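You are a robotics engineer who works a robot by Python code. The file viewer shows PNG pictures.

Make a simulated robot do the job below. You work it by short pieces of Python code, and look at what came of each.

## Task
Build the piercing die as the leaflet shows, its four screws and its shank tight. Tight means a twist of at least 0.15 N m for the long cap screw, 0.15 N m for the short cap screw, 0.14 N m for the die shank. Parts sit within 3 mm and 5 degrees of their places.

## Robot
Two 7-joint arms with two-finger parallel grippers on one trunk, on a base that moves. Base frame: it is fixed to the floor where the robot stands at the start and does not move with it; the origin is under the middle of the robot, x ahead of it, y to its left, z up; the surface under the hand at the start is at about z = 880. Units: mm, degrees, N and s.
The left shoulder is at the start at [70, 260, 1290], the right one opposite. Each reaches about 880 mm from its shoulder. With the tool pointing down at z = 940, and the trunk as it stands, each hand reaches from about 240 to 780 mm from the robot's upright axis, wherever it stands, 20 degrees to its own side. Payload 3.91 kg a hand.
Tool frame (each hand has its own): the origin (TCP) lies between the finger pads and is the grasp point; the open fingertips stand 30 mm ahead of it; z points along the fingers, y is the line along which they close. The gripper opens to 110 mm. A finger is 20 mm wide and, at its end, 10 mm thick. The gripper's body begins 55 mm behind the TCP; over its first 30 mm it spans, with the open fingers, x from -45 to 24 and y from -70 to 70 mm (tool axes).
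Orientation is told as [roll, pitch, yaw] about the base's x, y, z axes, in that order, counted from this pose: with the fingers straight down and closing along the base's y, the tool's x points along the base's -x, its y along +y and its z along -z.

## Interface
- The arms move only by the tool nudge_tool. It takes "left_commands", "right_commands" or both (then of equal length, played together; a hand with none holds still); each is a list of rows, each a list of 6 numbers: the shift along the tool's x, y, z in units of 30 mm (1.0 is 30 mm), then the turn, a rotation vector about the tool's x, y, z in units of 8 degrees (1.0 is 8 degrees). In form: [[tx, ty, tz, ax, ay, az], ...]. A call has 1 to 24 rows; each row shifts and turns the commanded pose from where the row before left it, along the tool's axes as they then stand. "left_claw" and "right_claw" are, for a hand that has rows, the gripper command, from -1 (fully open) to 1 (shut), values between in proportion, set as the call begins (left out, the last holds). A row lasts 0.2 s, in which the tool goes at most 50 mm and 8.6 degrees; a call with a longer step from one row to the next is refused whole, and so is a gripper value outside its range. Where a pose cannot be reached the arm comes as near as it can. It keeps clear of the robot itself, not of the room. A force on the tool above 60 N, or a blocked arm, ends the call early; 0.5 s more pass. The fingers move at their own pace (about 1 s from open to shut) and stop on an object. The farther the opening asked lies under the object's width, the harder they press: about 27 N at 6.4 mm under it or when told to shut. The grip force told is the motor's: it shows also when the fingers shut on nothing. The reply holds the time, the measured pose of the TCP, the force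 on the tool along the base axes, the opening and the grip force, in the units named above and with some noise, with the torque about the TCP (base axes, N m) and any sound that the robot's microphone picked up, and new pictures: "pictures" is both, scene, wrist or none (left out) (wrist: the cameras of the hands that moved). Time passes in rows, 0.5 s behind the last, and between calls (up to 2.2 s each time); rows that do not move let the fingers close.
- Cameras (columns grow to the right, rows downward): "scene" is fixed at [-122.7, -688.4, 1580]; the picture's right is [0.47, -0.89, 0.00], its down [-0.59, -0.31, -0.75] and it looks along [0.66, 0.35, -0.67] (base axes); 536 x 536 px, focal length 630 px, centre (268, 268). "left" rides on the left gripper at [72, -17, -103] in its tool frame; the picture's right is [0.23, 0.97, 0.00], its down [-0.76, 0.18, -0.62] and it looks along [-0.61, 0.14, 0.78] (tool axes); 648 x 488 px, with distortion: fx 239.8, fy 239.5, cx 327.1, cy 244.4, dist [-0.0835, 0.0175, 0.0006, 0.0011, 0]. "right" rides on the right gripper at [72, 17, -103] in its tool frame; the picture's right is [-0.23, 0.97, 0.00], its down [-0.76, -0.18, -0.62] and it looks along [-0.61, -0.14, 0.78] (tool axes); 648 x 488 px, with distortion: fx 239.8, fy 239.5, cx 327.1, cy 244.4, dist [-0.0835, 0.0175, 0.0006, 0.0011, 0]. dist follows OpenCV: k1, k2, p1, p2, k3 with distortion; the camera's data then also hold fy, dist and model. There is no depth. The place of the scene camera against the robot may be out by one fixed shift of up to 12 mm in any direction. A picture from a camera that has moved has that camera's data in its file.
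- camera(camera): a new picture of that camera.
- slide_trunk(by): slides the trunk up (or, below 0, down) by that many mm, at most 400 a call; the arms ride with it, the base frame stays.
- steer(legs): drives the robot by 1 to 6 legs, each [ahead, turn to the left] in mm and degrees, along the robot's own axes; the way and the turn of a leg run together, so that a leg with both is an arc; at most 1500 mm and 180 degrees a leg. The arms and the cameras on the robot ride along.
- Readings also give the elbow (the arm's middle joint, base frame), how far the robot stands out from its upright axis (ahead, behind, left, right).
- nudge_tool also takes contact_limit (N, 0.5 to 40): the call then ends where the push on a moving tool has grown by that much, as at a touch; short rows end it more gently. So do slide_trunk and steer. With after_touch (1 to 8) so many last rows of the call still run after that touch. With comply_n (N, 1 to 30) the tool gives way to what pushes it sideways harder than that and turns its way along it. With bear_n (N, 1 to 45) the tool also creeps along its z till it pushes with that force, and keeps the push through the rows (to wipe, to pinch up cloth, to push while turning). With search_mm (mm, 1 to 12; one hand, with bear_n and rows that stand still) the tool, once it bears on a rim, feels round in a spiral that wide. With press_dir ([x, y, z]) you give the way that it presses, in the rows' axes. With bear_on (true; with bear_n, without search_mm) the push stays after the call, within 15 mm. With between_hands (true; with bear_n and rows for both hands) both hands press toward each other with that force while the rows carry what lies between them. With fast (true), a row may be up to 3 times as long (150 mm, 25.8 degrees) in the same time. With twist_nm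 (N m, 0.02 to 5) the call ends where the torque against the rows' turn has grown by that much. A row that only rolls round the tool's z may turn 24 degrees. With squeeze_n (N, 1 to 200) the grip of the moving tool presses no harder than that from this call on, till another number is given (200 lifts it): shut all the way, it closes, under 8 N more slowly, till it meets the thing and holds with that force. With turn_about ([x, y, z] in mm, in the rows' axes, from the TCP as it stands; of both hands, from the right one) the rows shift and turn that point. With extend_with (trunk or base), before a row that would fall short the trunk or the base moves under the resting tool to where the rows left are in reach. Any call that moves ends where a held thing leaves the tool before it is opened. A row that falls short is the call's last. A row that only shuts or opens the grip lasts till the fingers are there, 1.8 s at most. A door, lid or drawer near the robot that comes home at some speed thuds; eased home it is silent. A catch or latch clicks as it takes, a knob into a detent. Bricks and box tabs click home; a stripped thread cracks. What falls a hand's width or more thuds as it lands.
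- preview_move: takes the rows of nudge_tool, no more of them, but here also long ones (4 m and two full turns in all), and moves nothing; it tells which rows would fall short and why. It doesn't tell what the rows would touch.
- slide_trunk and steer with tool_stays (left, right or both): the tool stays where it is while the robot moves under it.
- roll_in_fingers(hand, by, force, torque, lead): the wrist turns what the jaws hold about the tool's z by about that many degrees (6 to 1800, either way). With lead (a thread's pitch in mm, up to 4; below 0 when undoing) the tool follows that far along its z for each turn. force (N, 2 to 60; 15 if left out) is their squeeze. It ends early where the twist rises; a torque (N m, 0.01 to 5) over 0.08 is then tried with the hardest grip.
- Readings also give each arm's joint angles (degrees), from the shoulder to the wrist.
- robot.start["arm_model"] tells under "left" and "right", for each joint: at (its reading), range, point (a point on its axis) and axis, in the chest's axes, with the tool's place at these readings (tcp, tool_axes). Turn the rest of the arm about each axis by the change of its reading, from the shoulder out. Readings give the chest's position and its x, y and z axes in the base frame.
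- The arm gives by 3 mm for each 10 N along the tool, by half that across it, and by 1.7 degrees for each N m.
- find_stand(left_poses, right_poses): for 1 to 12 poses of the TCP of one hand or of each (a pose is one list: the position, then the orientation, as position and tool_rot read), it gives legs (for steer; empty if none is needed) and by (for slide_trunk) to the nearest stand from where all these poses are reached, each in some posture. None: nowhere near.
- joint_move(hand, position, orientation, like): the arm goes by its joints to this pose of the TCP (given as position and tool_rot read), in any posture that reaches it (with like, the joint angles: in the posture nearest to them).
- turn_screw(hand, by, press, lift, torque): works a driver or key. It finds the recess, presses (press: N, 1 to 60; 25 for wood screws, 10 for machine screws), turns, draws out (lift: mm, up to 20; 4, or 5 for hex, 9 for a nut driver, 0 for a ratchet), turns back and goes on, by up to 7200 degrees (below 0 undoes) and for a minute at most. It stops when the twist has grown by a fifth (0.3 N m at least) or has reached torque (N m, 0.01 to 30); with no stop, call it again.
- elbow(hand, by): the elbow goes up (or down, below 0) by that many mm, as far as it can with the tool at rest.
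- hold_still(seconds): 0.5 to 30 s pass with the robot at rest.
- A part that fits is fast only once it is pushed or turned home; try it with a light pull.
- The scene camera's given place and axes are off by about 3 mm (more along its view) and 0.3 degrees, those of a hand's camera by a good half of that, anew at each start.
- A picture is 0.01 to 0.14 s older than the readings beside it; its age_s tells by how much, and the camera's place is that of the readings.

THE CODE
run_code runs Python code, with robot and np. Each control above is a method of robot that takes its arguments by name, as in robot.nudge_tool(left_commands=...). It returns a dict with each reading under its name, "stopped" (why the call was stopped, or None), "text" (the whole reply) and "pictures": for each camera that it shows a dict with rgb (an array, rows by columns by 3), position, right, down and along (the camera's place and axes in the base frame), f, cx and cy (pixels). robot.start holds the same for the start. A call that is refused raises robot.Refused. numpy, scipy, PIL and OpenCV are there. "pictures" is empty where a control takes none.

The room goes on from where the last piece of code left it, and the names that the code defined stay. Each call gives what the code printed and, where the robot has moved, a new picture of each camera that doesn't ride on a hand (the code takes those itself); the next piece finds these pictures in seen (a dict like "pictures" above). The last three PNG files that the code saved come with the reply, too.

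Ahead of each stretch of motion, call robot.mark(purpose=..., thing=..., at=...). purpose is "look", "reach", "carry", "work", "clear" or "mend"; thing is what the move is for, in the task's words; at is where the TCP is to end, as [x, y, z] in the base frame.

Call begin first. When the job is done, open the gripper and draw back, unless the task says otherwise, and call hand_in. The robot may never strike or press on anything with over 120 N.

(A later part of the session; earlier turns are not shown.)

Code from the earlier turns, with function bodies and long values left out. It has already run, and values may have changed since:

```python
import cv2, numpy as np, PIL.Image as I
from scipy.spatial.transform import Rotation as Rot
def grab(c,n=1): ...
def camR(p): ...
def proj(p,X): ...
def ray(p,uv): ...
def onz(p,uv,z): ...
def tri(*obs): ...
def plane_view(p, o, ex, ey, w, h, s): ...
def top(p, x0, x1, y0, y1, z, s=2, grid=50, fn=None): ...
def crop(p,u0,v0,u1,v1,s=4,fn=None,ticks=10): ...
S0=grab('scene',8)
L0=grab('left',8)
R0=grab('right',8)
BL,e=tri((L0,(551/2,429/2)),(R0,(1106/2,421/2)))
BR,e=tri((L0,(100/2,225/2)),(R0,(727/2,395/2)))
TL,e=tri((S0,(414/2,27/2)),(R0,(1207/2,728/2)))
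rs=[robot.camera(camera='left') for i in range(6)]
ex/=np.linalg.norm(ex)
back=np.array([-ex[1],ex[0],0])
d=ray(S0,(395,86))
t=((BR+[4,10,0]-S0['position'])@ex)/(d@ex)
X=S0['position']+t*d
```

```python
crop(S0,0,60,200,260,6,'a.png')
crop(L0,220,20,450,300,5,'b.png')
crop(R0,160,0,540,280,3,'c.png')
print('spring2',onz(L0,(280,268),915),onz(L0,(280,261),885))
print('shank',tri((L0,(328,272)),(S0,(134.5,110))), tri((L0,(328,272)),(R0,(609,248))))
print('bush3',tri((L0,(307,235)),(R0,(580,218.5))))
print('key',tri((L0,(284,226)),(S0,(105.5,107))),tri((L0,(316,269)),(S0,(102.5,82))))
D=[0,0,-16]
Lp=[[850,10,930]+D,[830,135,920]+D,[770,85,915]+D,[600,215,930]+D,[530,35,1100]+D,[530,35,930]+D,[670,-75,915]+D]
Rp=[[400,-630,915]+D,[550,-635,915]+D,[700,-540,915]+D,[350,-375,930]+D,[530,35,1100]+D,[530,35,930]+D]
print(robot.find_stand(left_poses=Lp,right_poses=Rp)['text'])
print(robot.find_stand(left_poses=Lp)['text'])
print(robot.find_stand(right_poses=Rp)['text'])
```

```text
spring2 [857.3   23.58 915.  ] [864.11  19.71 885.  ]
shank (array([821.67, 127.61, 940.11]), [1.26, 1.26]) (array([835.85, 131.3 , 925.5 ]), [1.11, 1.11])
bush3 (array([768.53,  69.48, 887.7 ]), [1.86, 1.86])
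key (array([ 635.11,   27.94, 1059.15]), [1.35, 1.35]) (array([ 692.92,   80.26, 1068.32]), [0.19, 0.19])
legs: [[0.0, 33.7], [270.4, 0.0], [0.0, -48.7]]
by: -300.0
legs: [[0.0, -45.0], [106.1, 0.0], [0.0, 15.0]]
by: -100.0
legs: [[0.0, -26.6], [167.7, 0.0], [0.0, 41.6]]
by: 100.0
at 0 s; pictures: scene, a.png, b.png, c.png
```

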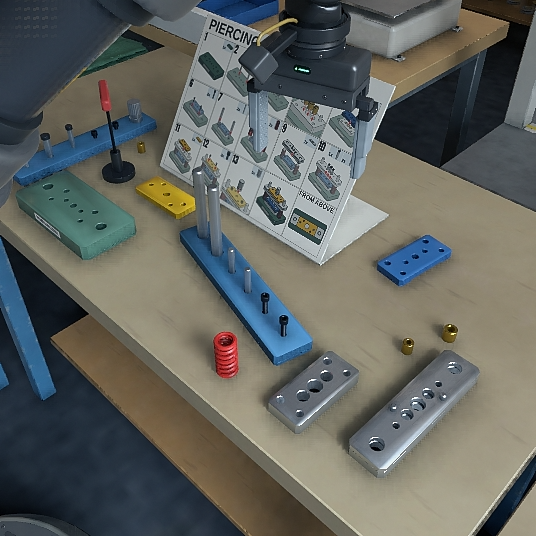

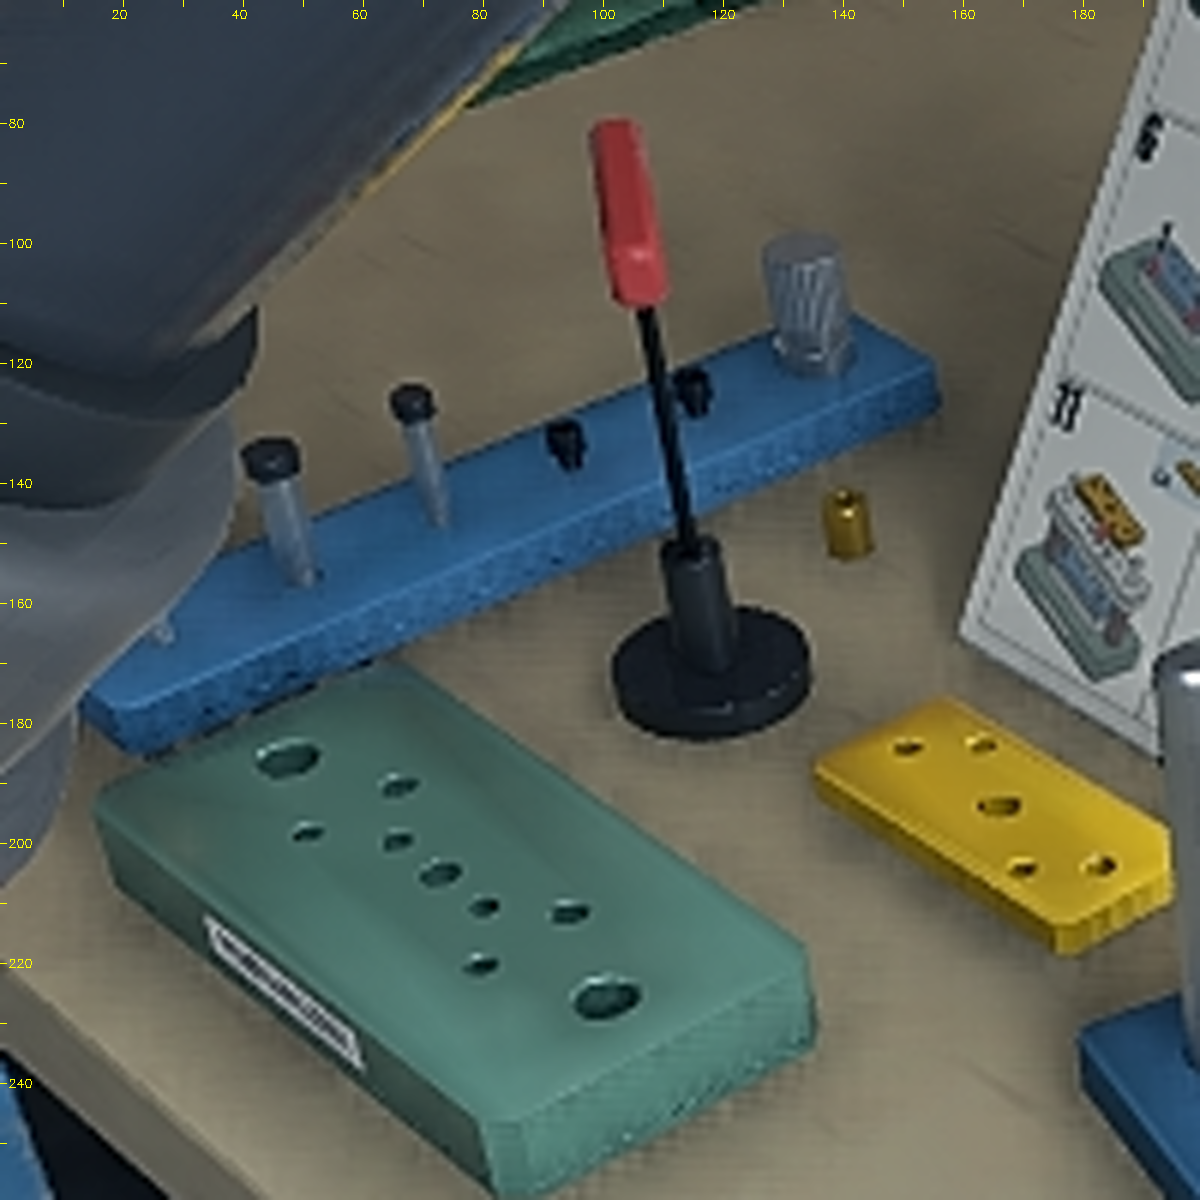

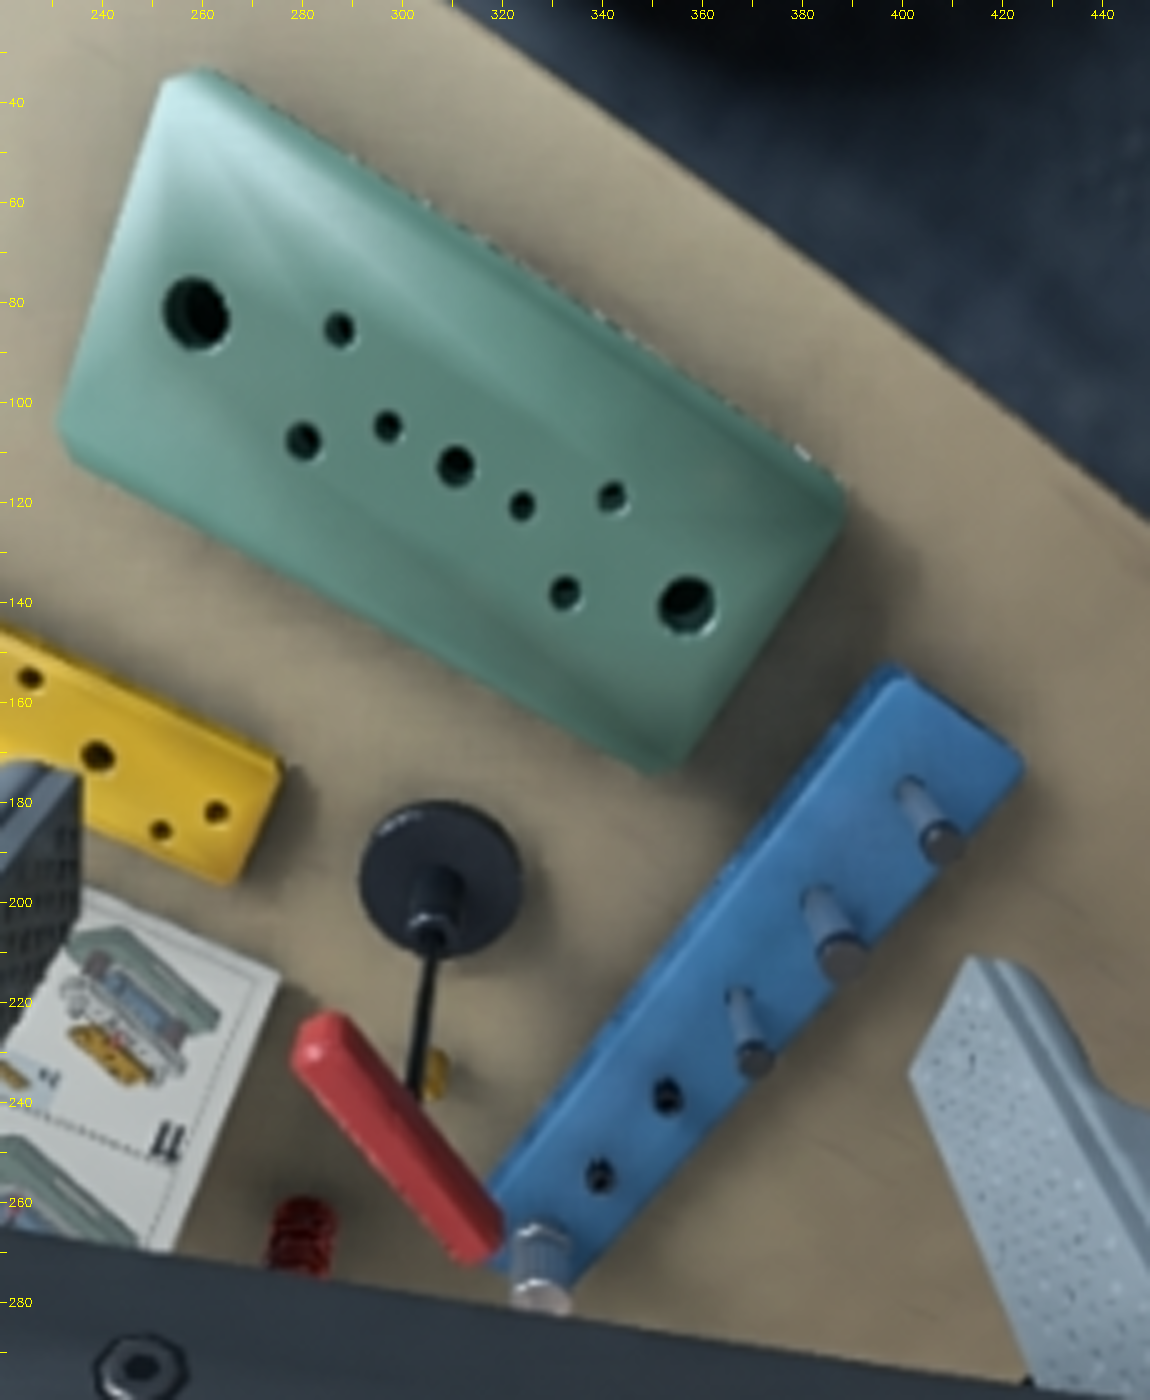

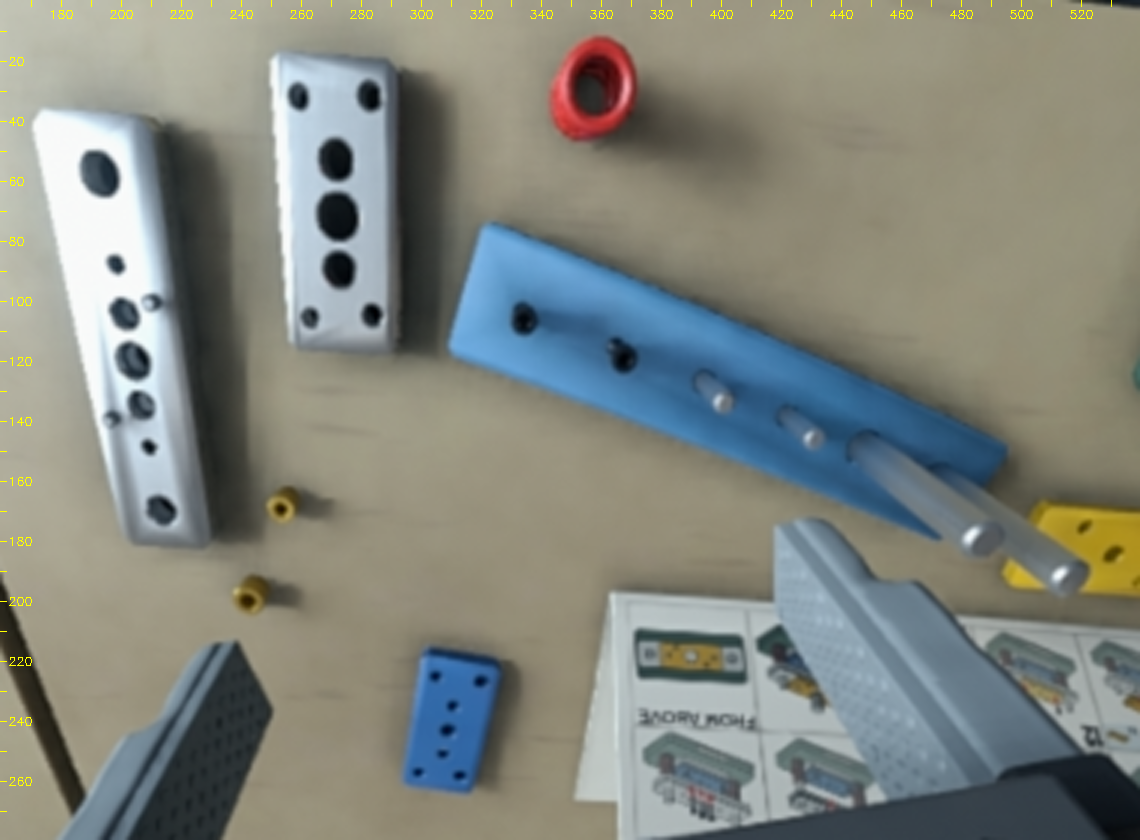

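```python
from scipy.optimize import least_squares
AM=robot.start['arm_model']
R00=np.diag([-1.,1,-1])
def Rof(rpy): return Rot.from_euler('xyz',rpy,degrees=True).as_matrix()@R00
def rpyof(R): return Rot.from_matrix(R@R00).as_euler('xyz',degrees=True)
def fk(h,q,allp=False):
    m=AM[h]; R=np.eye(3); t=np.zeros(3); pts=[]
    for i in range(7):
        a=np.array(m['axis'][i]);a=a/np.linalg.norm(a); p=np.array(m['point'][i])
        pts.append(R@p+t)
        Ri=Rot.from_rotvec(a*np.radians(q[i]-m['at'][i])).as_matrix()
        t=R@(p-Ri@p)+t; R=R@Ri
    T=np.array(m['tool_axes']).T
    if allp: return R@np.array(m['tcp'])+t, R@T, pts
    return R@np.array(m['tcp'])+t, R@T
def ik(h,p,R,q0,w=0.02):
    rg=np.array(AM[h]['range']); mid=rg.mean(1); half=(rg[:,1]-rg[:,0])/2
    def f(q):
        pp,RR=fk(h,q)
        return np.r_[pp-p,Rot.from_matrix(RR@R.T).as_rotvec()*300,((q-mid)/half)**3*w*50]
    s=least_squares(f,np.clip(q0,rg[:,0]+.1,rg[:,1]-.1),bounds=(rg[:,0],rg[:,1]),max_nfev=60)
    return s.x,np.linalg.norm(s.fun[:6])
def chestpose(pos,rpy,st):
    Rz=Rot.from_euler('z',st[2],degrees=True).as_matrix()
    return Rz.T@(np.array(pos,float)-[st[0],st[1],st[3]]),Rz.T@Rof(rpy)
for h in ['left','right']:
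    p,R,pts=fk(h,AM[h]['at'],True); print(h,np.array(pts))
tests={'left':[('spring2',[860,20,935],-16),('spring2b',[860,20,935],-106),('shank',[825,128,935],-16),('bush3',[768,70,915],-16),('bush3',[768,70,915],-60),('punch',[590,205,950],-16),('base',[530,35,950],-16),('base',[530,35,950],-106),('base',[530,35,950],74),('basehi',[530,35,1200],-16),('basehi',[530,35,1200],-76),('basehi',[530,35,1200],44)],
'right':[('holder',[400,-630,915],-106),('holder',[400,-630,915],-16),('bush',[550,-635,915],-16),('strip',[700,-540,915],-22),('spring',[350,-375,930],-16),('base',[530,35,950],-16),('base',[530,35,950],74),('base',[530,35,950],-106),('basehi',[530,35,1100],74),('basehi',[530,35,1100],-106),('basehi',[530,35,1200],30)]}
for st in [(148,-20,-15,1190),(148,-20,-15,1290)]:
  print(st)
  for h in tests:
    for n,pos,yaw in tests[h]:
        p,R=chestpose(pos,[0,0,yaw],st); q,e=ik(h,p,R,AM[h]['at'])
        print(' ',h,n,yaw,q.round(0),round(e,1))
```

```text
left [[ 69.8 188.    0.1]
 [ 69.8 260.4   0. ]
 [168.2 271.4  55.5]
 [403.7 266.8 180.6]
 [493.   50.5 174.3]
 [530.9  58.9 107.1]
 [530.9  58.8  52.1]]
right [[  69.8 -187.6    0.1]
 [  69.8 -259.9    0.1]
 [ 105.5 -337.5   74.9]
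 [ 218.3 -509.7  244.5]
 [ 420.  -412.   176.5]
 [ 452.7 -441.5  112.7]
 [ 452.8 -441.5   57.7]]
(148, -20, -15, 1190)
  left spring2 -16 [ 101.    8. -126.   49.  -70.   31.  131.] 0.0
  left spring2b -106 [ 102.    8. -130.   51.  -67.   33.   44.] 0.0
  left shank -16 [ 106.   29. -123.   75.  -69.   19.  135.] 0.0
  left bush3 -16 [ 104.   26. -119.   89.  -68.   13.  151.] 0.0
  left bush3 -60 [ 105.   26. -122.   89.  -65.   14.  107.] 0.0
  left punch -16 [ 120.   51. -126.  139.  -69.    3.  171.] 0.0
  left base -16 [ 93.  32. -91. 124. -84.   8. 172.] 90.9
  left base -106 [ 115.   17. -118.  139.  -60.    2.  115.] 0.0
  left base 74 [  95.    1. -147.   38.  -84.   74.  172.] 322.7
  left basehi -16 [ 141.   24. -100.  115.  -84.   51.  172.] 55.3
  left basehi -76 [ 147.   25. -104.  127.  -65.   48.  135.] 0.0
  left basehi 44 [ 159.   -4. -147.   87.  -84.   87.  172.] 172.3
  right holder -106 [-66. 107.  56.  79. -84.  19. 172.] 125.8
  right holder -16 [-40. 120.  10. 112. -51.  10. 130.] 0.0
  right bush -16 [-62. 137.  27.  85. -49.  24. 130.] 0.0
  right strip -22 [-66. 147.  38.  81. -48.  23. 146.] 63.8
  right spring -16 [-50. 147.  17. 144. -32.  -6. 172.] 48.2
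  right base -16 [-66. 147.  61. 132. -34.   3. 172.] 309.9
  right base 74 [-66. 147.  73. 138. -44.   6. 109.] 290.5
  right base -106 [-66. 147.  67.  83. -84.  55. 172.] 557.6
  right basehi 74 [-61. 147.  90. 135. -52.  21. 118.] 268.5
  right basehi -106 [-66. 147.  76.  82. -84.  54. 172.] 540.1
  right basehi 30 [-45. 147.  90. 132. -46.  34. 169.] 262.7
(148, -20, -15, 1290)
  left spring2 -16 [  88.    6. -121.   37.  -69.   23.  125.] 0.0
  left spring2b -106 [  89.    6. -125.   40.  -65.   26.   38.] 0.0
  left shank -16 [  91.   28. -115.   68.  -67.   10.  131.] 0.0
  left bush3 -16 [  89.   26. -113.   81.  -67.    3.  144.] 0.0
  left bush3 -60 [  91.   25. -116.   81.  -64.    4.  102.] 0.0
  left punch -16 [  98.   52. -122.  132.  -67.  -13.  165.] 0.0
  left base -16 [ 75.  31. -90. 122. -84. -11. 172.] 67.2
  left base -106 [  98.   16. -122.  132.  -62.  -13.  110.] 0.0
  left base 74 [ 64.  -6.   5.   2. -84. -98. 172.] 248.7
  left basehi -16 [123.  28. -96. 120. -84.  37. 172.] 87.2
  left basehi -76 [ 136.   24. -107.  137.  -61.   30.  143.] 0.0
  left basehi 44 [ 141.   -4. -147.   79.  -84.   81.  172.] 224.0
  right holder -106 [ 27.  67. -28.  80. -84. -14. 172.] 89.0
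  right holder -16 [-60. 123.  12. 106. -36.   3. 130.] 0.0
  right bush -16 [-66. 147.   3.  88. -16.  21. 145.] 26.2
  right strip -22 [-66. 147.  25.  88. -30.  17. 153.] 111.6
  right spring -16 [-66. 147.  17. 144. -30. -26. 172.] 30.3
  right base -16 [-66. 147.  50. 135. -27.  -5. 172.] 331.7
  right base 74 [-66. 147.  60. 138. -36.  -1. 101.] 322.8
  right base -106 [-66. 147.  62.  84. -84.  55. 172.] 585.3
  right basehi 74 [-66. 147.  80. 137. -48.  10. 112.] 279.6
  right basehi -106 [-66. 147.  70.  83. -84.  55. 172.] 548.6
  right basehi 30 [-61. 147.  90. 135. -52.  21. 162.] 268.5
at 0 s; pictures: none, as the robot has not moved
```

```python
def fkfast_make(h):
    m=AM[h]; A=np.array(m['axis']);A/=np.linalg.norm(A,axis=1)[:,None]; Pp=np.array(m['point']); at=np.array(m['at']); tcp=np.array(m['tcp']); T=np.array(m['tool_axes']).T
    Ks=[np.array([[0,-a[2],a[1]],[a[2],0,-a[0]],[-a[1],a[0],0]]) for a in A]; K2=[K@K for K in Ks]
    def f(q):
        R=np.eye(3);t=np.zeros(3);pts=np.zeros((7,3));ax=np.zeros((7,3)); th=np.radians(q-at)
        for i in range(7):
            pts[i]=R@Pp[i]+t; ax[i]=R@A[i]
            Ri=np.eye(3)+np.sin(th[i])*Ks[i]+(1-np.cos(th[i]))*K2[i]
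            t=R@(Pp[i]-Ri@Pp[i])+t; R=R@Ri
        return R@tcp+t,R@T,pts,ax
    return f
FK={h:fkfast_make(h) for h in AM}
RG=np.array(AM['left']['range']);MID=RG.mean(1);HALF=(RG[:,1]-RG[:,0])/2
def ik(h,p,R,q0,n=80,cen=0.15):
    q=np.array(q0,float)
    for it in range(n):
        pp,RR,pts,ax=FK[h](q)
        e=np.r_[p-pp,cv2.Rodrigues(R@RR.T)[0].ravel()*300]
        J=np.vstack([np.cross(ax,pp-pts).T,ax.T*300])*np.pi/180
        act=np.ones(7)
        for k in range(2):
            Ja=J*act; Ji=Ja.T@np.linalg.inv(Ja@Ja.T+0.05*np.eye(6))
            g=-((q-MID)/HALF)**5*HALF*cen*(it<n-10)*act
            dq=Ji@e+(g-Ji@(Ja@g))
            act=act*~(((q>=RG[:,1]-1e-6)&(dq>0))|((q<=RG[:,0]+1e-6)&(dq<0)))
        dq*=min(1,15/max(np.abs(dq).max(),1e-9))
        q=np.clip(q+dq,RG[:,0],RG[:,1])
    return q,np.linalg.norm(e)
rng=np.random.default_rng(0)
def allik(h,p,R,N=16):
    out=[]
    for i in range(N):
        q,e=ik(h,p,R,MID+HALF*rng.uniform(-.9,.9,7))
        if e<1 and not any(np.abs(q-o).max()<25 for o in out): out.append(q)
    return out
st=(148,-20,-15,1240)
for h,n,pos,yaw in [('right','base',[530,35,950],-16),('right','base',[530,35,950],74),('right','base',[530,35,950],164),('right','base',[530,35,950],-106),('right','strip',[700,-540,915],-22),('right','strip',[700,-540,915],158),('right','holder',[400,-630,915],-16),('right','holder',[400,-630,915],74),('left','base',[530,35,950],-16),('left','base',[530,35,950],-106),('left','base',[530,35,950],164),('left','base',[530,35,1200],-16),('left','base',[530,35,1200],-106)]:
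    p,R=chestpose(pos,[0,0,yaw],st)
    print(h,n,pos,yaw)
    for q in allik(h,p,R): print('    ',q.round(0),'elbow',FK[h](q)[2][3].round(0))
```

```text
right base [530, 35, 950] -16
right base [530, 35, 950] 74
right base [530, 35, 950] 164
right base [530, 35, 950] -106
right strip [700, -540, 915] -22
     [  86.   -1.   97.   30.   83.    4. -112.] elbow [ 448. -281.  -31.]
     [  49.    8.    4.   63.    4. -112.   -5.] elbow [ 373. -312. -222.]
     [ 86.  21. -99.  32. -81.   7. 109.] elbow [ 434. -364.  -28.]
right strip [700, -540, 915] 158
     [  59.    9.  -22.   42.   72. -115.  121.] elbow [ 406. -311. -169.]
     [ 89.  -2. 109.  37.  77.  14.  61.] elbow [ 449. -275.  -18.]
     [  88.   21. -108.   36.  -78.   14.  -66.] elbow [ 433. -368.  -19.]
     [  64.   12.   23.   28.  -84. -106. -110.] elbow [ 414. -349. -133.]
right holder [400, -630, 915] -16
     [104.   7. 121. 109.  55.   3. 158.] elbow [ 436. -332.   73.]
     [ 84.  76. -96. 106. -80.  -4. 121.] elbow [ 192. -619.  -15.]
     [-50. 120.  12. 109. -45.   5. 129.] elbow [ 240. -584.  103.]
right holder [400, -630, 915] 74
     [ 85.  76. -97. 106. -80.  -4.  31.] elbow [ 193. -619.  -13.]
     [ 97.   4. 112. 108.  67.   0.  71.] elbow [ 444. -312.   33.]
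     [-49. 123.   7. 110. -40.   6.  41.] elbow [ 249. -574.  115.]
left base [530, 35, 950] -16
     [ 100.   19. -110.  137.  -72.   -6. -156.] elbow [433. 359.  53.]
left base [530, 35, 950] -106
     [ 101.   19. -111.  137.  -70.   -6.  114.] elbow [432. 357.  58.]
left base [530, 35, 950] 164
     [ 101.   19. -111.  137.  -71.   -6.   24.] elbow [432. 357.  57.]
left base [530, 35, 1200] -16
     [ 136.   26.  -96.  133.  -71.   39. -160.] elbow [319. 400. 250.]
left base [530, 35, 1200] -106
     [136.  26. -96. 133. -70.  39. 110.] elbow [319. 400. 250.]
at 0 s; pictures: none, as the robot has not moved
```

```python
U=np.array([0.963,-0.27,0]);V=np.array([0.27,0.963,0])
for pp in ([1000,-100,930],[1050,50,930]):
    r=robot.find_stand(left_poses=[pp+[0,0,-106]]); print(r['text'])
tests={'left':[('spring2',[860,20,935]),('shank',[825,128,935]),('bush3',[768,70,915]),('punch',[590,205,950]),('yellow',[655,-70,915]),('base',[505,-45,1000]),('basehi',[530,35,1230])],
'right':[('holder',[400,-630,915]),('bush',[550,-635,915]),('strip',[700,-540,915]),('spring',[350,-375,930]),('base',[550,110,950]),('basehi',[550,110,1100])]}
def evalst(st,verbose=False):
    out=[]
    for h in tests:
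        for n,pos in tests[h]:
            yaw=(-150 if h=='left' else 150)+st[2]
            p,R=chestpose(pos,[0,0,yaw],st); q,e=ik(h,p,R,[100,20,-105,100,-65,10,20],n=50)
            m=np.minimum(q-RG[:,0],RG[:,1]-q); m[3]=min(m[3],q[3]-20)
            out.append((round(m.min()-e),h[0]+n,int(m.argmin())+1))
            if verbose: print(h,n,q.round(0),round(e,1),'elbow',FK[h](q)[2][3].round(0))
    return sorted(out)[:4]
for u0 in (140,170):
  for v0,hd in [(60,0),(100,0),(140,0),(100,-8),(140,-8),(180,-8),(180,-15),(220,-15)]:
    for z in (1140,1240):
        xy=u0*U+v0*V
        print(u0,v0,hd,z,xy[:2].round(),evalst((xy[0],xy[1],hd,z)))
```

```text
legs: [[0.0, 18.4], [237.2, 0.0], [0.0, -108.4]]
by: 0.0
legs: [[0.0, 18.4], [237.2, 0.0], [0.0, -78.4]]
by: -100.0
140 60 0 1140 [151.  20.] [(-124, 'rspring', 1), (-35, 'lspring2', 2), (0, 'rbush', 5), (0, 'rstrip', 5)]
140 60 0 1240 [151.  20.] [(-59, 'rspring', 3), (-52, 'lspring2', 4), (5, 'rbush', 5), (6, 'lyellow', 2)]
140 100 0 1140 [162.  58.] [(-131, 'rspring', 1), (-37, 'lspring2', 2), (0, 'rbush', 5), (0, 'rstrip', 5)]
140 100 0 1240 [162.  58.] [(-40, 'lspring2', 2), (-33, 'rspring', 4), (0, 'lyellow', 2), (5, 'lbase', 2)]
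140 140 0 1140 [173.  97.] [(-148, 'rspring', 1), (-46, 'lspring2', 2), (-20, 'lyellow', 2), (0, 'rbush', 5)]
140 140 0 1240 [173.  97.] [(-51, 'lspring2', 2), (-23, 'lyellow', 2), (-11, 'rspring', 4), (-1, 'lbase', 2)]
140 100 -8 1140 [162.  58.] [(-127, 'rspring', 3), (-51, 'rholder', 5), (-17, 'lspring2', 3), (0, 'rbush', 5)]
140 100 -8 1240 [162.  58.] [(-27, 'rspring', 3), (-18, 'lspring2', 3), (5, 'rbase', 2), (6, 'rbush', 5)]
140 140 -8 1140 [173.  97.] [(-101, 'rspring', 1), (-46, 'rholder', 3), (-25, 'lspring2', 3), (0, 'rbush', 5)]
140 140 -8 1240 [173.  97.] [(-23, 'lspring2', 3), (-12, 'rspring', 4), (5, 'lyellow', 2), (6, 'lbase', 2)]
140 180 -8 1140 [183. 136.] [(-118, 'rspring', 1), (-40, 'rholder', 3), (-23, 'lspring2', 2), (-3, 'lyellow', 2)]
140 180 -8 1240 [183. 136.] [(-26, 'lspring2', 2), (-6, 'lyellow', 2), (0, 'lbase', 2), (3, 'rspring', 4)]
140 180 -15 1140 [183. 136.] [(-20, 'rstrip', 3), (-1, 'lspring2', 3), (-1, 'rspring', 3), (0, 'rbush', 5)]
140 180 -15 1240 [183. 136.] [(-18, 'rstrip', 3), (-1, 'lspring2', 3), (1, 'rspring', 5), (4, 'rbush', 4)]
140 220 -15 1140 [194. 174.] [(-35, 'rstrip', 3), (-30, 'rspring', 3), (-14, 'rbush', 3), (-13, 'lspring2', 3)]
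140 220 -15 1240 [194. 174.] [(-32, 'rstrip', 3), (-17, 'lspring2', 3), (-4, 'rbush', 4), (1, 'lbase', 2)]
170 60 0 1140 [180.  12.] [(-163, 'rspring', 1), (-74, 'rbush', 3), (-18, 'lspring2', 3), (0, 'rstrip', 5)]
170 60 0 1240 [180.  12.] [(-78, 'rspring', 3), (-14, 'lspring2', 4), (5, 'rbush', 5), (6, 'rbase', 2)]
170 100 0 1140 [191.  50.] [(-151, 'rspring', 1), (-109, 'rbush', 3), (-15, 'lspring2', 2), (0, 'rstrip', 5)]
170 100 0 1240 [191.  50.] [(-50, 'rspring', 4), (-18, 'lspring2', 2), (3, 'lyellow', 2), (4, 'lbase', 2)]
170 140 0 1140 [202.  89.] [(-166, 'rspring', 1), (-27, 'lspring2', 2), (-19, 'rbush', 3), (-9, 'lyellow', 2)]
170 140 0 1240 [202.  89.] [(-31, 'lspring2', 2), (-26, 'rspring', 4), (-11, 'lyellow', 2), (-4, 'lbase', 2)]
170 100 -8 1140 [191.  50.] [(-90, 'rspring', 3), (-71, 'rholder', 5), (0, 'rbush', 5), (1, 'rstrip', 5)]
170 100 -8 1240 [191.  50.] [(-47, 'rspring', 3), (3, 'rbase', 2), (5, 'rbush', 5), (7, 'rbasehi', 2)]
170 140 -8 1140 [202.  89.] [(-117, 'rspring', 1), (-108, 'rholder', 5), (0, 'rbush', 5), (0, 'rstrip', 5)]
170 140 -8 1240 [202.  89.] [(-19, 'rspring', 4), (4, 'lspring2', 2), (5, 'lbase', 2), (5, 'rbush', 5)]
170 180 -8 1140 [212. 127.] [(-132, 'rspring', 1), (-98, 'rholder', 5), (-2, 'lspring2', 2), (0, 'rbush', 5)]
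170 180 -8 1240 [212. 127.] [(-5, 'lspring2', 2), (0, 'lbase', 2), (0, 'lyellow', 2), (0, 'rspring', 4)]
170 180 -15 1140 [212. 127.] [(-109, 'rspring', 3), (-4, 'rholder', 3), (0, 'lpunch', 4), (0, 'rbush', 5)]
170 180 -15 1240 [212. 127.] [(0, 'rspring', 5), (4, 'lpunch', 4), (4, 'rstrip', 4), (5, 'lbase', 2)]
170 220 -15 1140 [223. 166.] [(-111, 'rspring', 1), (-11, 'rstrip', 3), (0, 'rholder', 5), (2, 'rbush', 5)]
170 220 -15 1240 [223. 166.] [(-4, 'rstrip', 3), (0, 'lbase', 2), (3, 'lyellow', 2), (3, 'rbush', 4)]
at 0 s; pictures: scene
```

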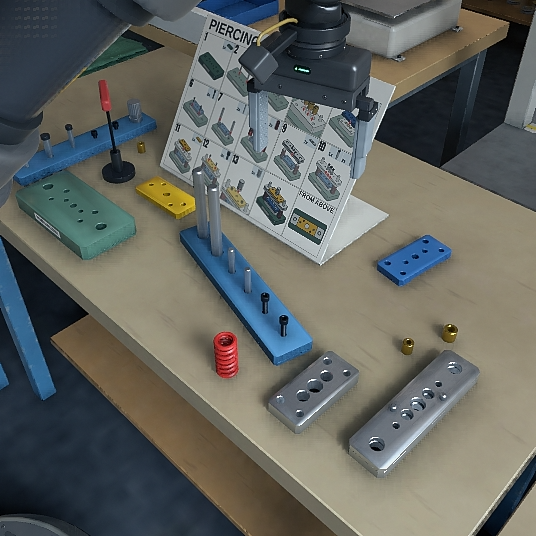

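```python
for st in [(210,120,-14,1240),(210,120,-14,1290),(215,110,-12,1290)]:
    print(st); print(evalst(st,True))
```

```text
(210, 120, -14, 1240)
left spring2 [  92.  -11. -119.   32.  -75.   26.  -14.] 0.0 elbow [436. 160.  -4.]
left shank [  95.   15. -109.   76.  -73.    9.    2.] 0.0 elbow [443. 327.  22.]
left bush3 [  93.    8. -109.   82.  -72.    6.   14.] 0.0 elbow [448. 286.  10.]
left punch [ 101.   23. -112.  140.  -71.   -7.   54.] 0.0 elbow [426. 380.  55.]
left yellow [  93.  -13. -108.   77.  -72.    7.   31.] 0.0 elbow [431. 145.   9.]
left base [ 110.  -17. -103.  110.  -66.   11.   67.] 0.0 elbow [404. 119. 112.]
left basehi [139.   3. -91. 115. -66.  43.  62.] 0.0 elbow [321. 249. 284.]
right holder [ 77.  84. -88.  79. -79.   1. -64.] 0.0 elbow [ 141. -633.  -15.]
right bush [  87.   58. -102.   47.  -78.    9.  -69.] 0.0 elbow [ 296. -564.  -17.]
right strip [  89.   29. -125.   24.  -73.   31.  -59.] 0.0 elbow [ 413. -421.  -25.]
right spring [ 86.  86. -99. 144. -82. -11.  -3.] 2.8 elbow [ 123. -636.   -9.]
right base [ 101.  -16. -106.  110.  -68.    4.   65.] 0.0 elbow [ 421. -128.   62.]
right basehi [124. -11. -97. 112. -63.  25.  67.] 0.0 elbow [ 375. -156.  201.]
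[(-3, 'rspring', 4), (4, 'lpunch', 4), (4, 'rstrip', 4), (5, 'rholder', 5)]
(210, 120, -14, 1290)
left spring2 [  87.  -14. -126.   27.  -69.   29.  -13.] 0.0 elbow [430. 147. -40.]
left shank [  88.   14. -107.   71.  -73.    4.   -2.] 0.0 elbow [443. 324. -22.]
left bush3 [  86.    8. -107.   77.  -72.   -0.    9.] 0.0 elbow [447. 282. -36.]
left punch [  92.   23. -113.  135.  -72.  -14.   50.] 0.0 elbow [430. 380.   1.]
left yellow [  85.  -14. -107.   71.  -73.    1.   26.] 0.0 elbow [428. 142. -40.]
left base [ 101.  -18. -106.  107.  -68.    5.   65.] 0.0 elbow [414. 113.  60.]
left basehi [133.   2. -93. 120. -64.  36.  66.] 0.0 elbow [349. 240. 257.]
right holder [ 66.  82. -85.  77. -71.   1. -65.] 0.0 elbow [ 150. -630.  -33.]
right bush [ 79.  55. -98.  42. -74.   8. -72.] 0.0 elbow [ 305. -554.  -50.]
right strip [  84.   27. -132.   22.  -63.   38.  -53.] 0.0 elbow [ 413. -411.  -60.]
right spring [ 60.  84. -85. 139. -75. -20.  -8.] 0.0 elbow [ 130. -633.  -31.]
right base [  93.  -16. -109.  106.  -70.   -3.   61.] 0.0 elbow [ 425. -127.    7.]
right basehi [ 117.  -13. -100.  113.  -64.   18.   68.] 0.0 elbow [ 394. -144.  160.]
[(2, 'rstrip', 4), (5, 'lbase', 2), (5, 'rspring', 4), (7, 'lspring2', 4)]
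(215, 110, -12, 1290)
left spring2 [  87.  -15. -126.   27.  -69.   29.  -12.] 0.0 elbow [427. 138. -40.]
left shank [  88.   13. -107.   71.  -73.    4.   -1.] 0.0 elbow [445. 315. -22.]
left bush3 [  86.    7. -107.   77.  -72.   -0.   11.] 0.0 elbow [447. 274. -36.]
left punch [  92.   22. -113.  135.  -72.  -14.   51.] 0.0 elbow [432. 375.   1.]
left yellow [  85.  -15. -107.   72.  -73.    0.   27.] 0.0 elbow [426. 136. -40.]
left base [ 101.  -19. -106.  108.  -68.    4.   67.] 0.0 elbow [412. 107.  61.]
left basehi [133.   1. -92. 121. -64.  36.  67.] 0.0 elbow [348. 236. 257.]
right holder [ 59.  86. -80.  82. -69.   1. -64.] 0.0 elbow [ 121. -635.  -24.]
right bush [ 78.  62. -96.  52. -74.   6. -69.] 0.0 elbow [ 270. -579.  -46.]
right strip [  81.   35. -105.   27.  -74.   14.  -65.] 0.0 elbow [ 392. -453.  -56.]
right spring [ 55.  87. -82. 142. -74. -22.  -9.] 0.0 elbow [ 114. -636.  -26.]
right base [  93.  -16. -109.  107.  -70.   -3.   62.] 0.0 elbow [ 425. -127.    7.]
right basehi [ 117.  -13. -100.  114.  -64.   18.   69.] 0.0 elbow [ 394. -145.  161.]
[(2, 'rspring', 4), (4, 'lbase', 2), (7, 'lspring2', 4), (7, 'rbase', 2)]
at 0 s; pictures: none, as the robot has not moved
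```

```python
def endof(legs):
    x=y=h=0
    for a,t in legs:
        tr=np.radians(t); c=a*(np.sinc(tr/2/np.pi)); x+=c*np.cos(h+tr/2); y+=c*np.sin(h+tr/2); h+=tr
    return x,y,np.degrees(h)
for pp in ([1100,-150,930],[1150,-150,930],[1200,-170,930],[1250,-190,930]):
    r=robot.find_stand(left_poses=[pp+[0,0,-106]]); 
    if r.get('legs'): e=endof(r['legs']); print(pp,np.array(e),'u',e[0]*U[0]+e[1]*U[1],r['by'])
    else: print(r['text'])
LAST=dict(robot.start)
LOG=[]
def upd(r):
    global LAST
    if 'left_position' in r: LAST=r; LOG.append({k:v for k,v in r.items() if k!='pictures'})
    return r
def pose(h): return np.array(LAST[h+'_position'],float),Rof(LAST[h+'_tool_rot'])
def show(h,r=None):
    r=r or LAST
    print(h,'t',r['time_s'],'pos',r[h+'_position'],'rot',r[h+'_tool_rot'],'F',r[h+'_wrist_force'],'T',r[h+'_wrist_torque'],'gap',r[h+'_finger_gap'],r[h+'_finger_force'],'q',np.round(r[h+'_joint angles']).astype(int).tolist(),'stop',r['stopped'])
def claw(gap): return float(np.clip(1-2*gap/110,-1,1))
def rows_between(poses):
    rows=[]
    for (p0,Ra),(p1,Rb) in zip(poses[:-1],poses[1:]):
        rows.append(np.r_[Ra.T@(p1-p0)/30,Rot.from_matrix(Ra.T@Rb).as_rotvec(degrees=True)/8].tolist())
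    return rows
def path(p0,Ra,wps,step=42,astep=8.0,rad=40,rotspan=(0,1),turn=None,ease=True):
    # wps: list of positions, last one is (pos,R); corners are rounded; turn = whole yaw turn (deg) if the long way is meant
    Rb=wps[-1][1]; pts=[np.array(p0,float)]+[np.array(w,float) for w in wps[:-1]]+[np.array(wps[-1][0],float)]
    dense=[pts[0]]
    for i in range(1,len(pts)-1):
        a,b,c=pts[i-1],pts[i],pts[i+1]; la,lc=np.linalg.norm(b-a),np.linalg.norm(c-b); r=min(rad,la/2,lc/2)
        s,e=b-(b-a)/la*r,b+(c-b)/lc*r
        for t in np.linspace(0,1,12): dense.append((1-t)**2*s+2*t*(1-t)*b+t*t*e)
    dense.append(pts[-1]); dense=np.array(dense)
    sl=np.r_[0,np.cumsum(np.linalg.norm(np.diff(dense,axis=0),axis=1)+1e-9)]
    yaw=0 if turn is None else turn
    Rzf=lambda a:Rot.from_euler('z',a,degrees=True).as_matrix()
    rv=Rot.from_matrix(Ra.T@Rzf(-yaw)@Rb).as_rotvec()
    f=np.linspace(0,1,801)
    Pf=np.stack([np.interp(f*sl[-1],sl,dense[:,k]) for k in range(3)],1)
    g=np.clip((f-rotspan[0])/(rotspan[1]-rotspan[0]),0,1)
    ang=np.degrees(np.linalg.norm(rv))+abs(yaw)
    cost=np.maximum(np.linalg.norm(np.diff(Pf,axis=0),axis=1)/step,np.diff(g)*ang/astep)+1e-9
    cc=np.r_[0,np.cumsum(cost)]; T=cc[-1]
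    if ease and T>1.2:
        n=int(np.ceil(T+1.2)); w=np.ones(n); w[0]=.55; w[-1]=.3
        if n>3: w[-2]=.8
        while T/w.sum()>1: w=np.r_[w[:1],1,w[1:]]
    else: w=np.ones(max(1,int(np.ceil(T))))
    ks=np.r_[0,np.cumsum(w)]/w.sum()*T
    out=[]
    for k in ks:
        ff=np.interp(k,cc,f); gg=np.interp(ff,f,g)
        out.append((np.array([np.interp(ff,f,Pf[:,j]) for j in range(3)]),Rzf(yaw*gg)@Ra@Rot.from_rotvec(rv*gg).as_matrix()))
    return out
def plan(h,wps,start=None,**kw):
    p,R=start or pose(h)
    return rows_between(path(p,R,wps,**kw))
def preview(**rows):
    a={h+'_commands':r for h,r in rows.items()}
    n=max(len(r) for r in a.values()); a={k:r+[[0.]*6]*(n-len(r)) for k,r in a.items()}
    print(n,'rows:',robot.preview_move(**a)['text'])
def run(left=None,right=None,lgap=None,rgap=None,**kw):
    rr={h:r for h,r in (('left',left),('right',right)) if r is not None}
    n=max(len(r) for r in rr.values()); rr={h:list(r)+[[0.]*6]*(n-len(r)) for h,r in rr.items()}
    for i in range(0,n,24):
        a={h+'_commands':r[i:i+24] for h,r in rr.items()}
        if i==0 and lgap is not None: a['left_claw']=claw(lgap)
        if i==0 and rgap is not None: a['right_claw']=claw(rgap)
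        r=upd(robot.nudge_tool(**a,**kw))
        if r['stopped']: break
    for h in rr: show(h)
    return r
print(endof([[40,33],[166,0],[40,-46]]))
```

```text
legs: None
by: None
legs: None
by: None
legs: None
by: None
legs: None
by: None
(np.float64(215.38702298647883), np.float64(108.37519377846607), np.float64(-13.0))
at 0 s; pictures: scene
```

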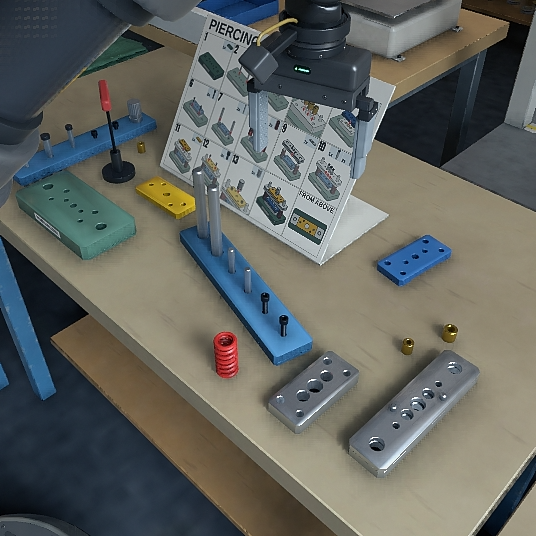

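```python
robot.mark(purpose='reach',thing='die parts on the bench',at=[745,45,1206])
r=upd(robot.steer(legs=[[40,33],[166,0],[40,-46]]))
print(r['text'])
S1=grab('scene',6);L1=grab('left',6);R1=grab('right',6)
for p,h in((L1,'left'),(R1,'right')):
    pp,R=pose(h); print(h,R.T@(p['position']-pp),(camR(p)@R).round(4))
crop(L1,0,0,648,330,2,'a.png',20);crop(R1,0,0,648,330,2,'b.png',20)
```

```text
time_s: 5.3
left_position: [744.5, 48.2, 1207.7]
left_tool_rot: [-0.1, 0.0, -12.9]
left_wrist_force: [0.6, 0.9, 1.3]
left_wrist_torque: [-0.02, -0.04, -0.01]
left_finger_gap: 110.0
left_finger_force: 0.0
left_joint angles: [119.4, 5.5, -102.4, 84.4, -83.8, 30.0, 167.3]
left_elbow: [668.7, 279.2, 1469.0]
right_position: [556.8, -422.0, 1212.1]
right_tool_rot: [0.0, 0.0, -13.0]
right_wrist_force: [-0.2, 0.1, 0.3]
right_wrist_torque: [-0.01, 0.02, 0.0]
right_finger_gap: 109.9
right_finger_force: 0.0
right_joint angles: [-25.6, 137.0, 22.8, 109.4, -63.3, 34.7, 138.1]
right_elbow: [314.6, -436.4, 1536.1]
trunk travel left (down, up): [-800.0, 140.0]
robot x, y, heading: [212.2, 112.3, -12.8]
stands out: [579.0, 284.0, 334.0, 592.0]
chest position: [213.9, 108.8, 1290.1]
chest axes: [[0.9747, -0.2237, -0.0001], [0.2237, 0.9747, -0.0007], [0.0003, 0.0006, 1.0]]
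left [  72.16  -17.01 -101.07] [[ 0.23  0.97 -0.  ]
 [-0.76  0.18 -0.62]
 [-0.61  0.14  0.78]]
right [  72.74   16.36 -102.9 ] [[-0.22  0.97  0.  ]
 [-0.76 -0.17 -0.62]
 [-0.61 -0.14  0.78]]
at 5 s; pictures: scene, a.png, b.png
```

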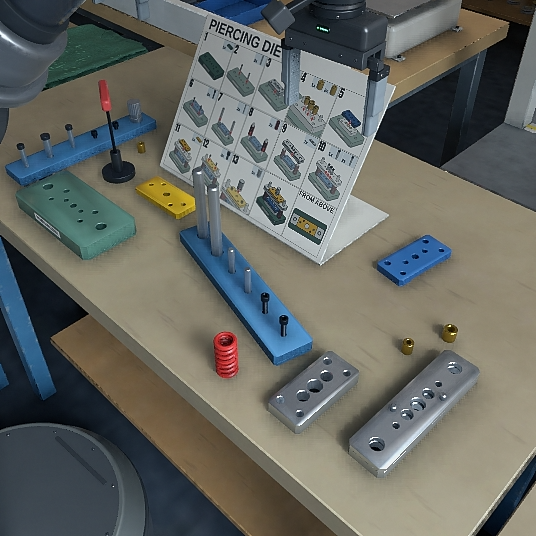

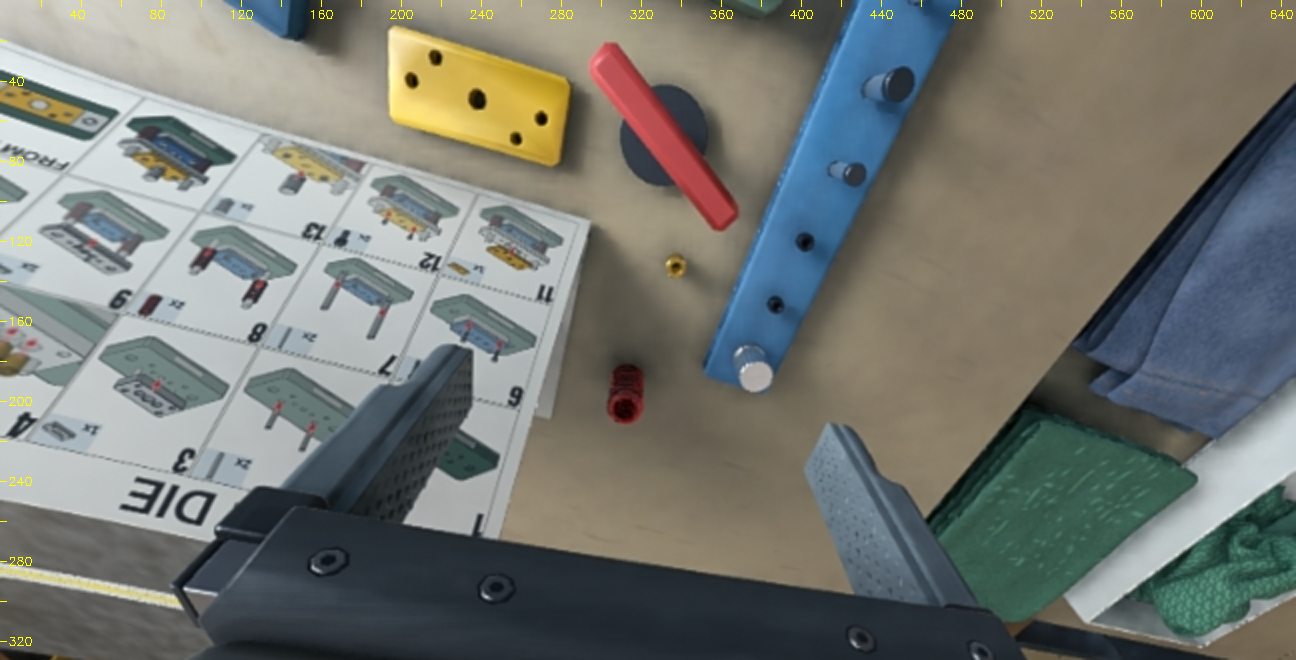

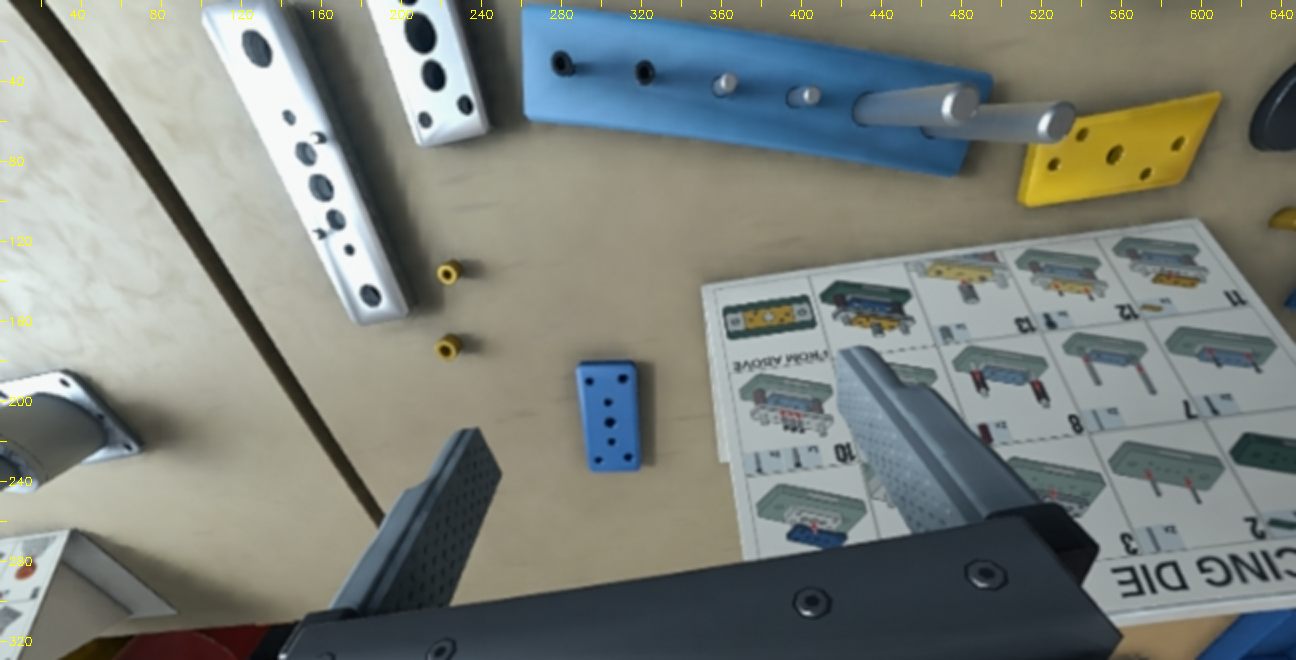

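```python
print(L1['position'],R1['position'],L0['position'],R0['position'])
BL,e=tri((L0,(275.5,214.5)),(R0,(553,210.5)),(L1,(294.5,109.5)),(R1,(598,109.5)));print(BL,e)
BR,e=tri((L0,(49,112)),(R0,(363.5,197.5)),(R1,(350.5,142.5)));print(BR,e)
lex=BR-BL; lex[2]=0; lex/=np.linalg.norm(lex); lback=np.array([-lex[1],lex[0],0]); lup=lback*.5+np.array([0,0,.866])
def leaf(p,s=3,a0=0,a1=420,b0=0,b1=300,off=(0,0,0)):
    return plane_view(p,BL+np.array(off)+lex*a0+lup*b1,lex,-lup,a1-a0,b1-b0,s)
I.fromarray(leaf(L1)).save('a.png');I.fromarray(leaf(R1)).save('b.png');I.fromarray(leaf(S1,off=(4,10,0))).save('c.png')
```

```text
[ 670.4   47.9 1308.8] [ 489.6 -389.7 1315. ] [ 458.9   42.  1309.3] [ 378.8 -426.1 1314.8]
[732.22  -3.53 887.46] [1.55, 2.35, 0.75, 0.72]
[ 613.87 -405.5   883.6 ] [2.43, 1.08, 1.64]
at 5 s; pictures: a.png, b.png, c.png
```

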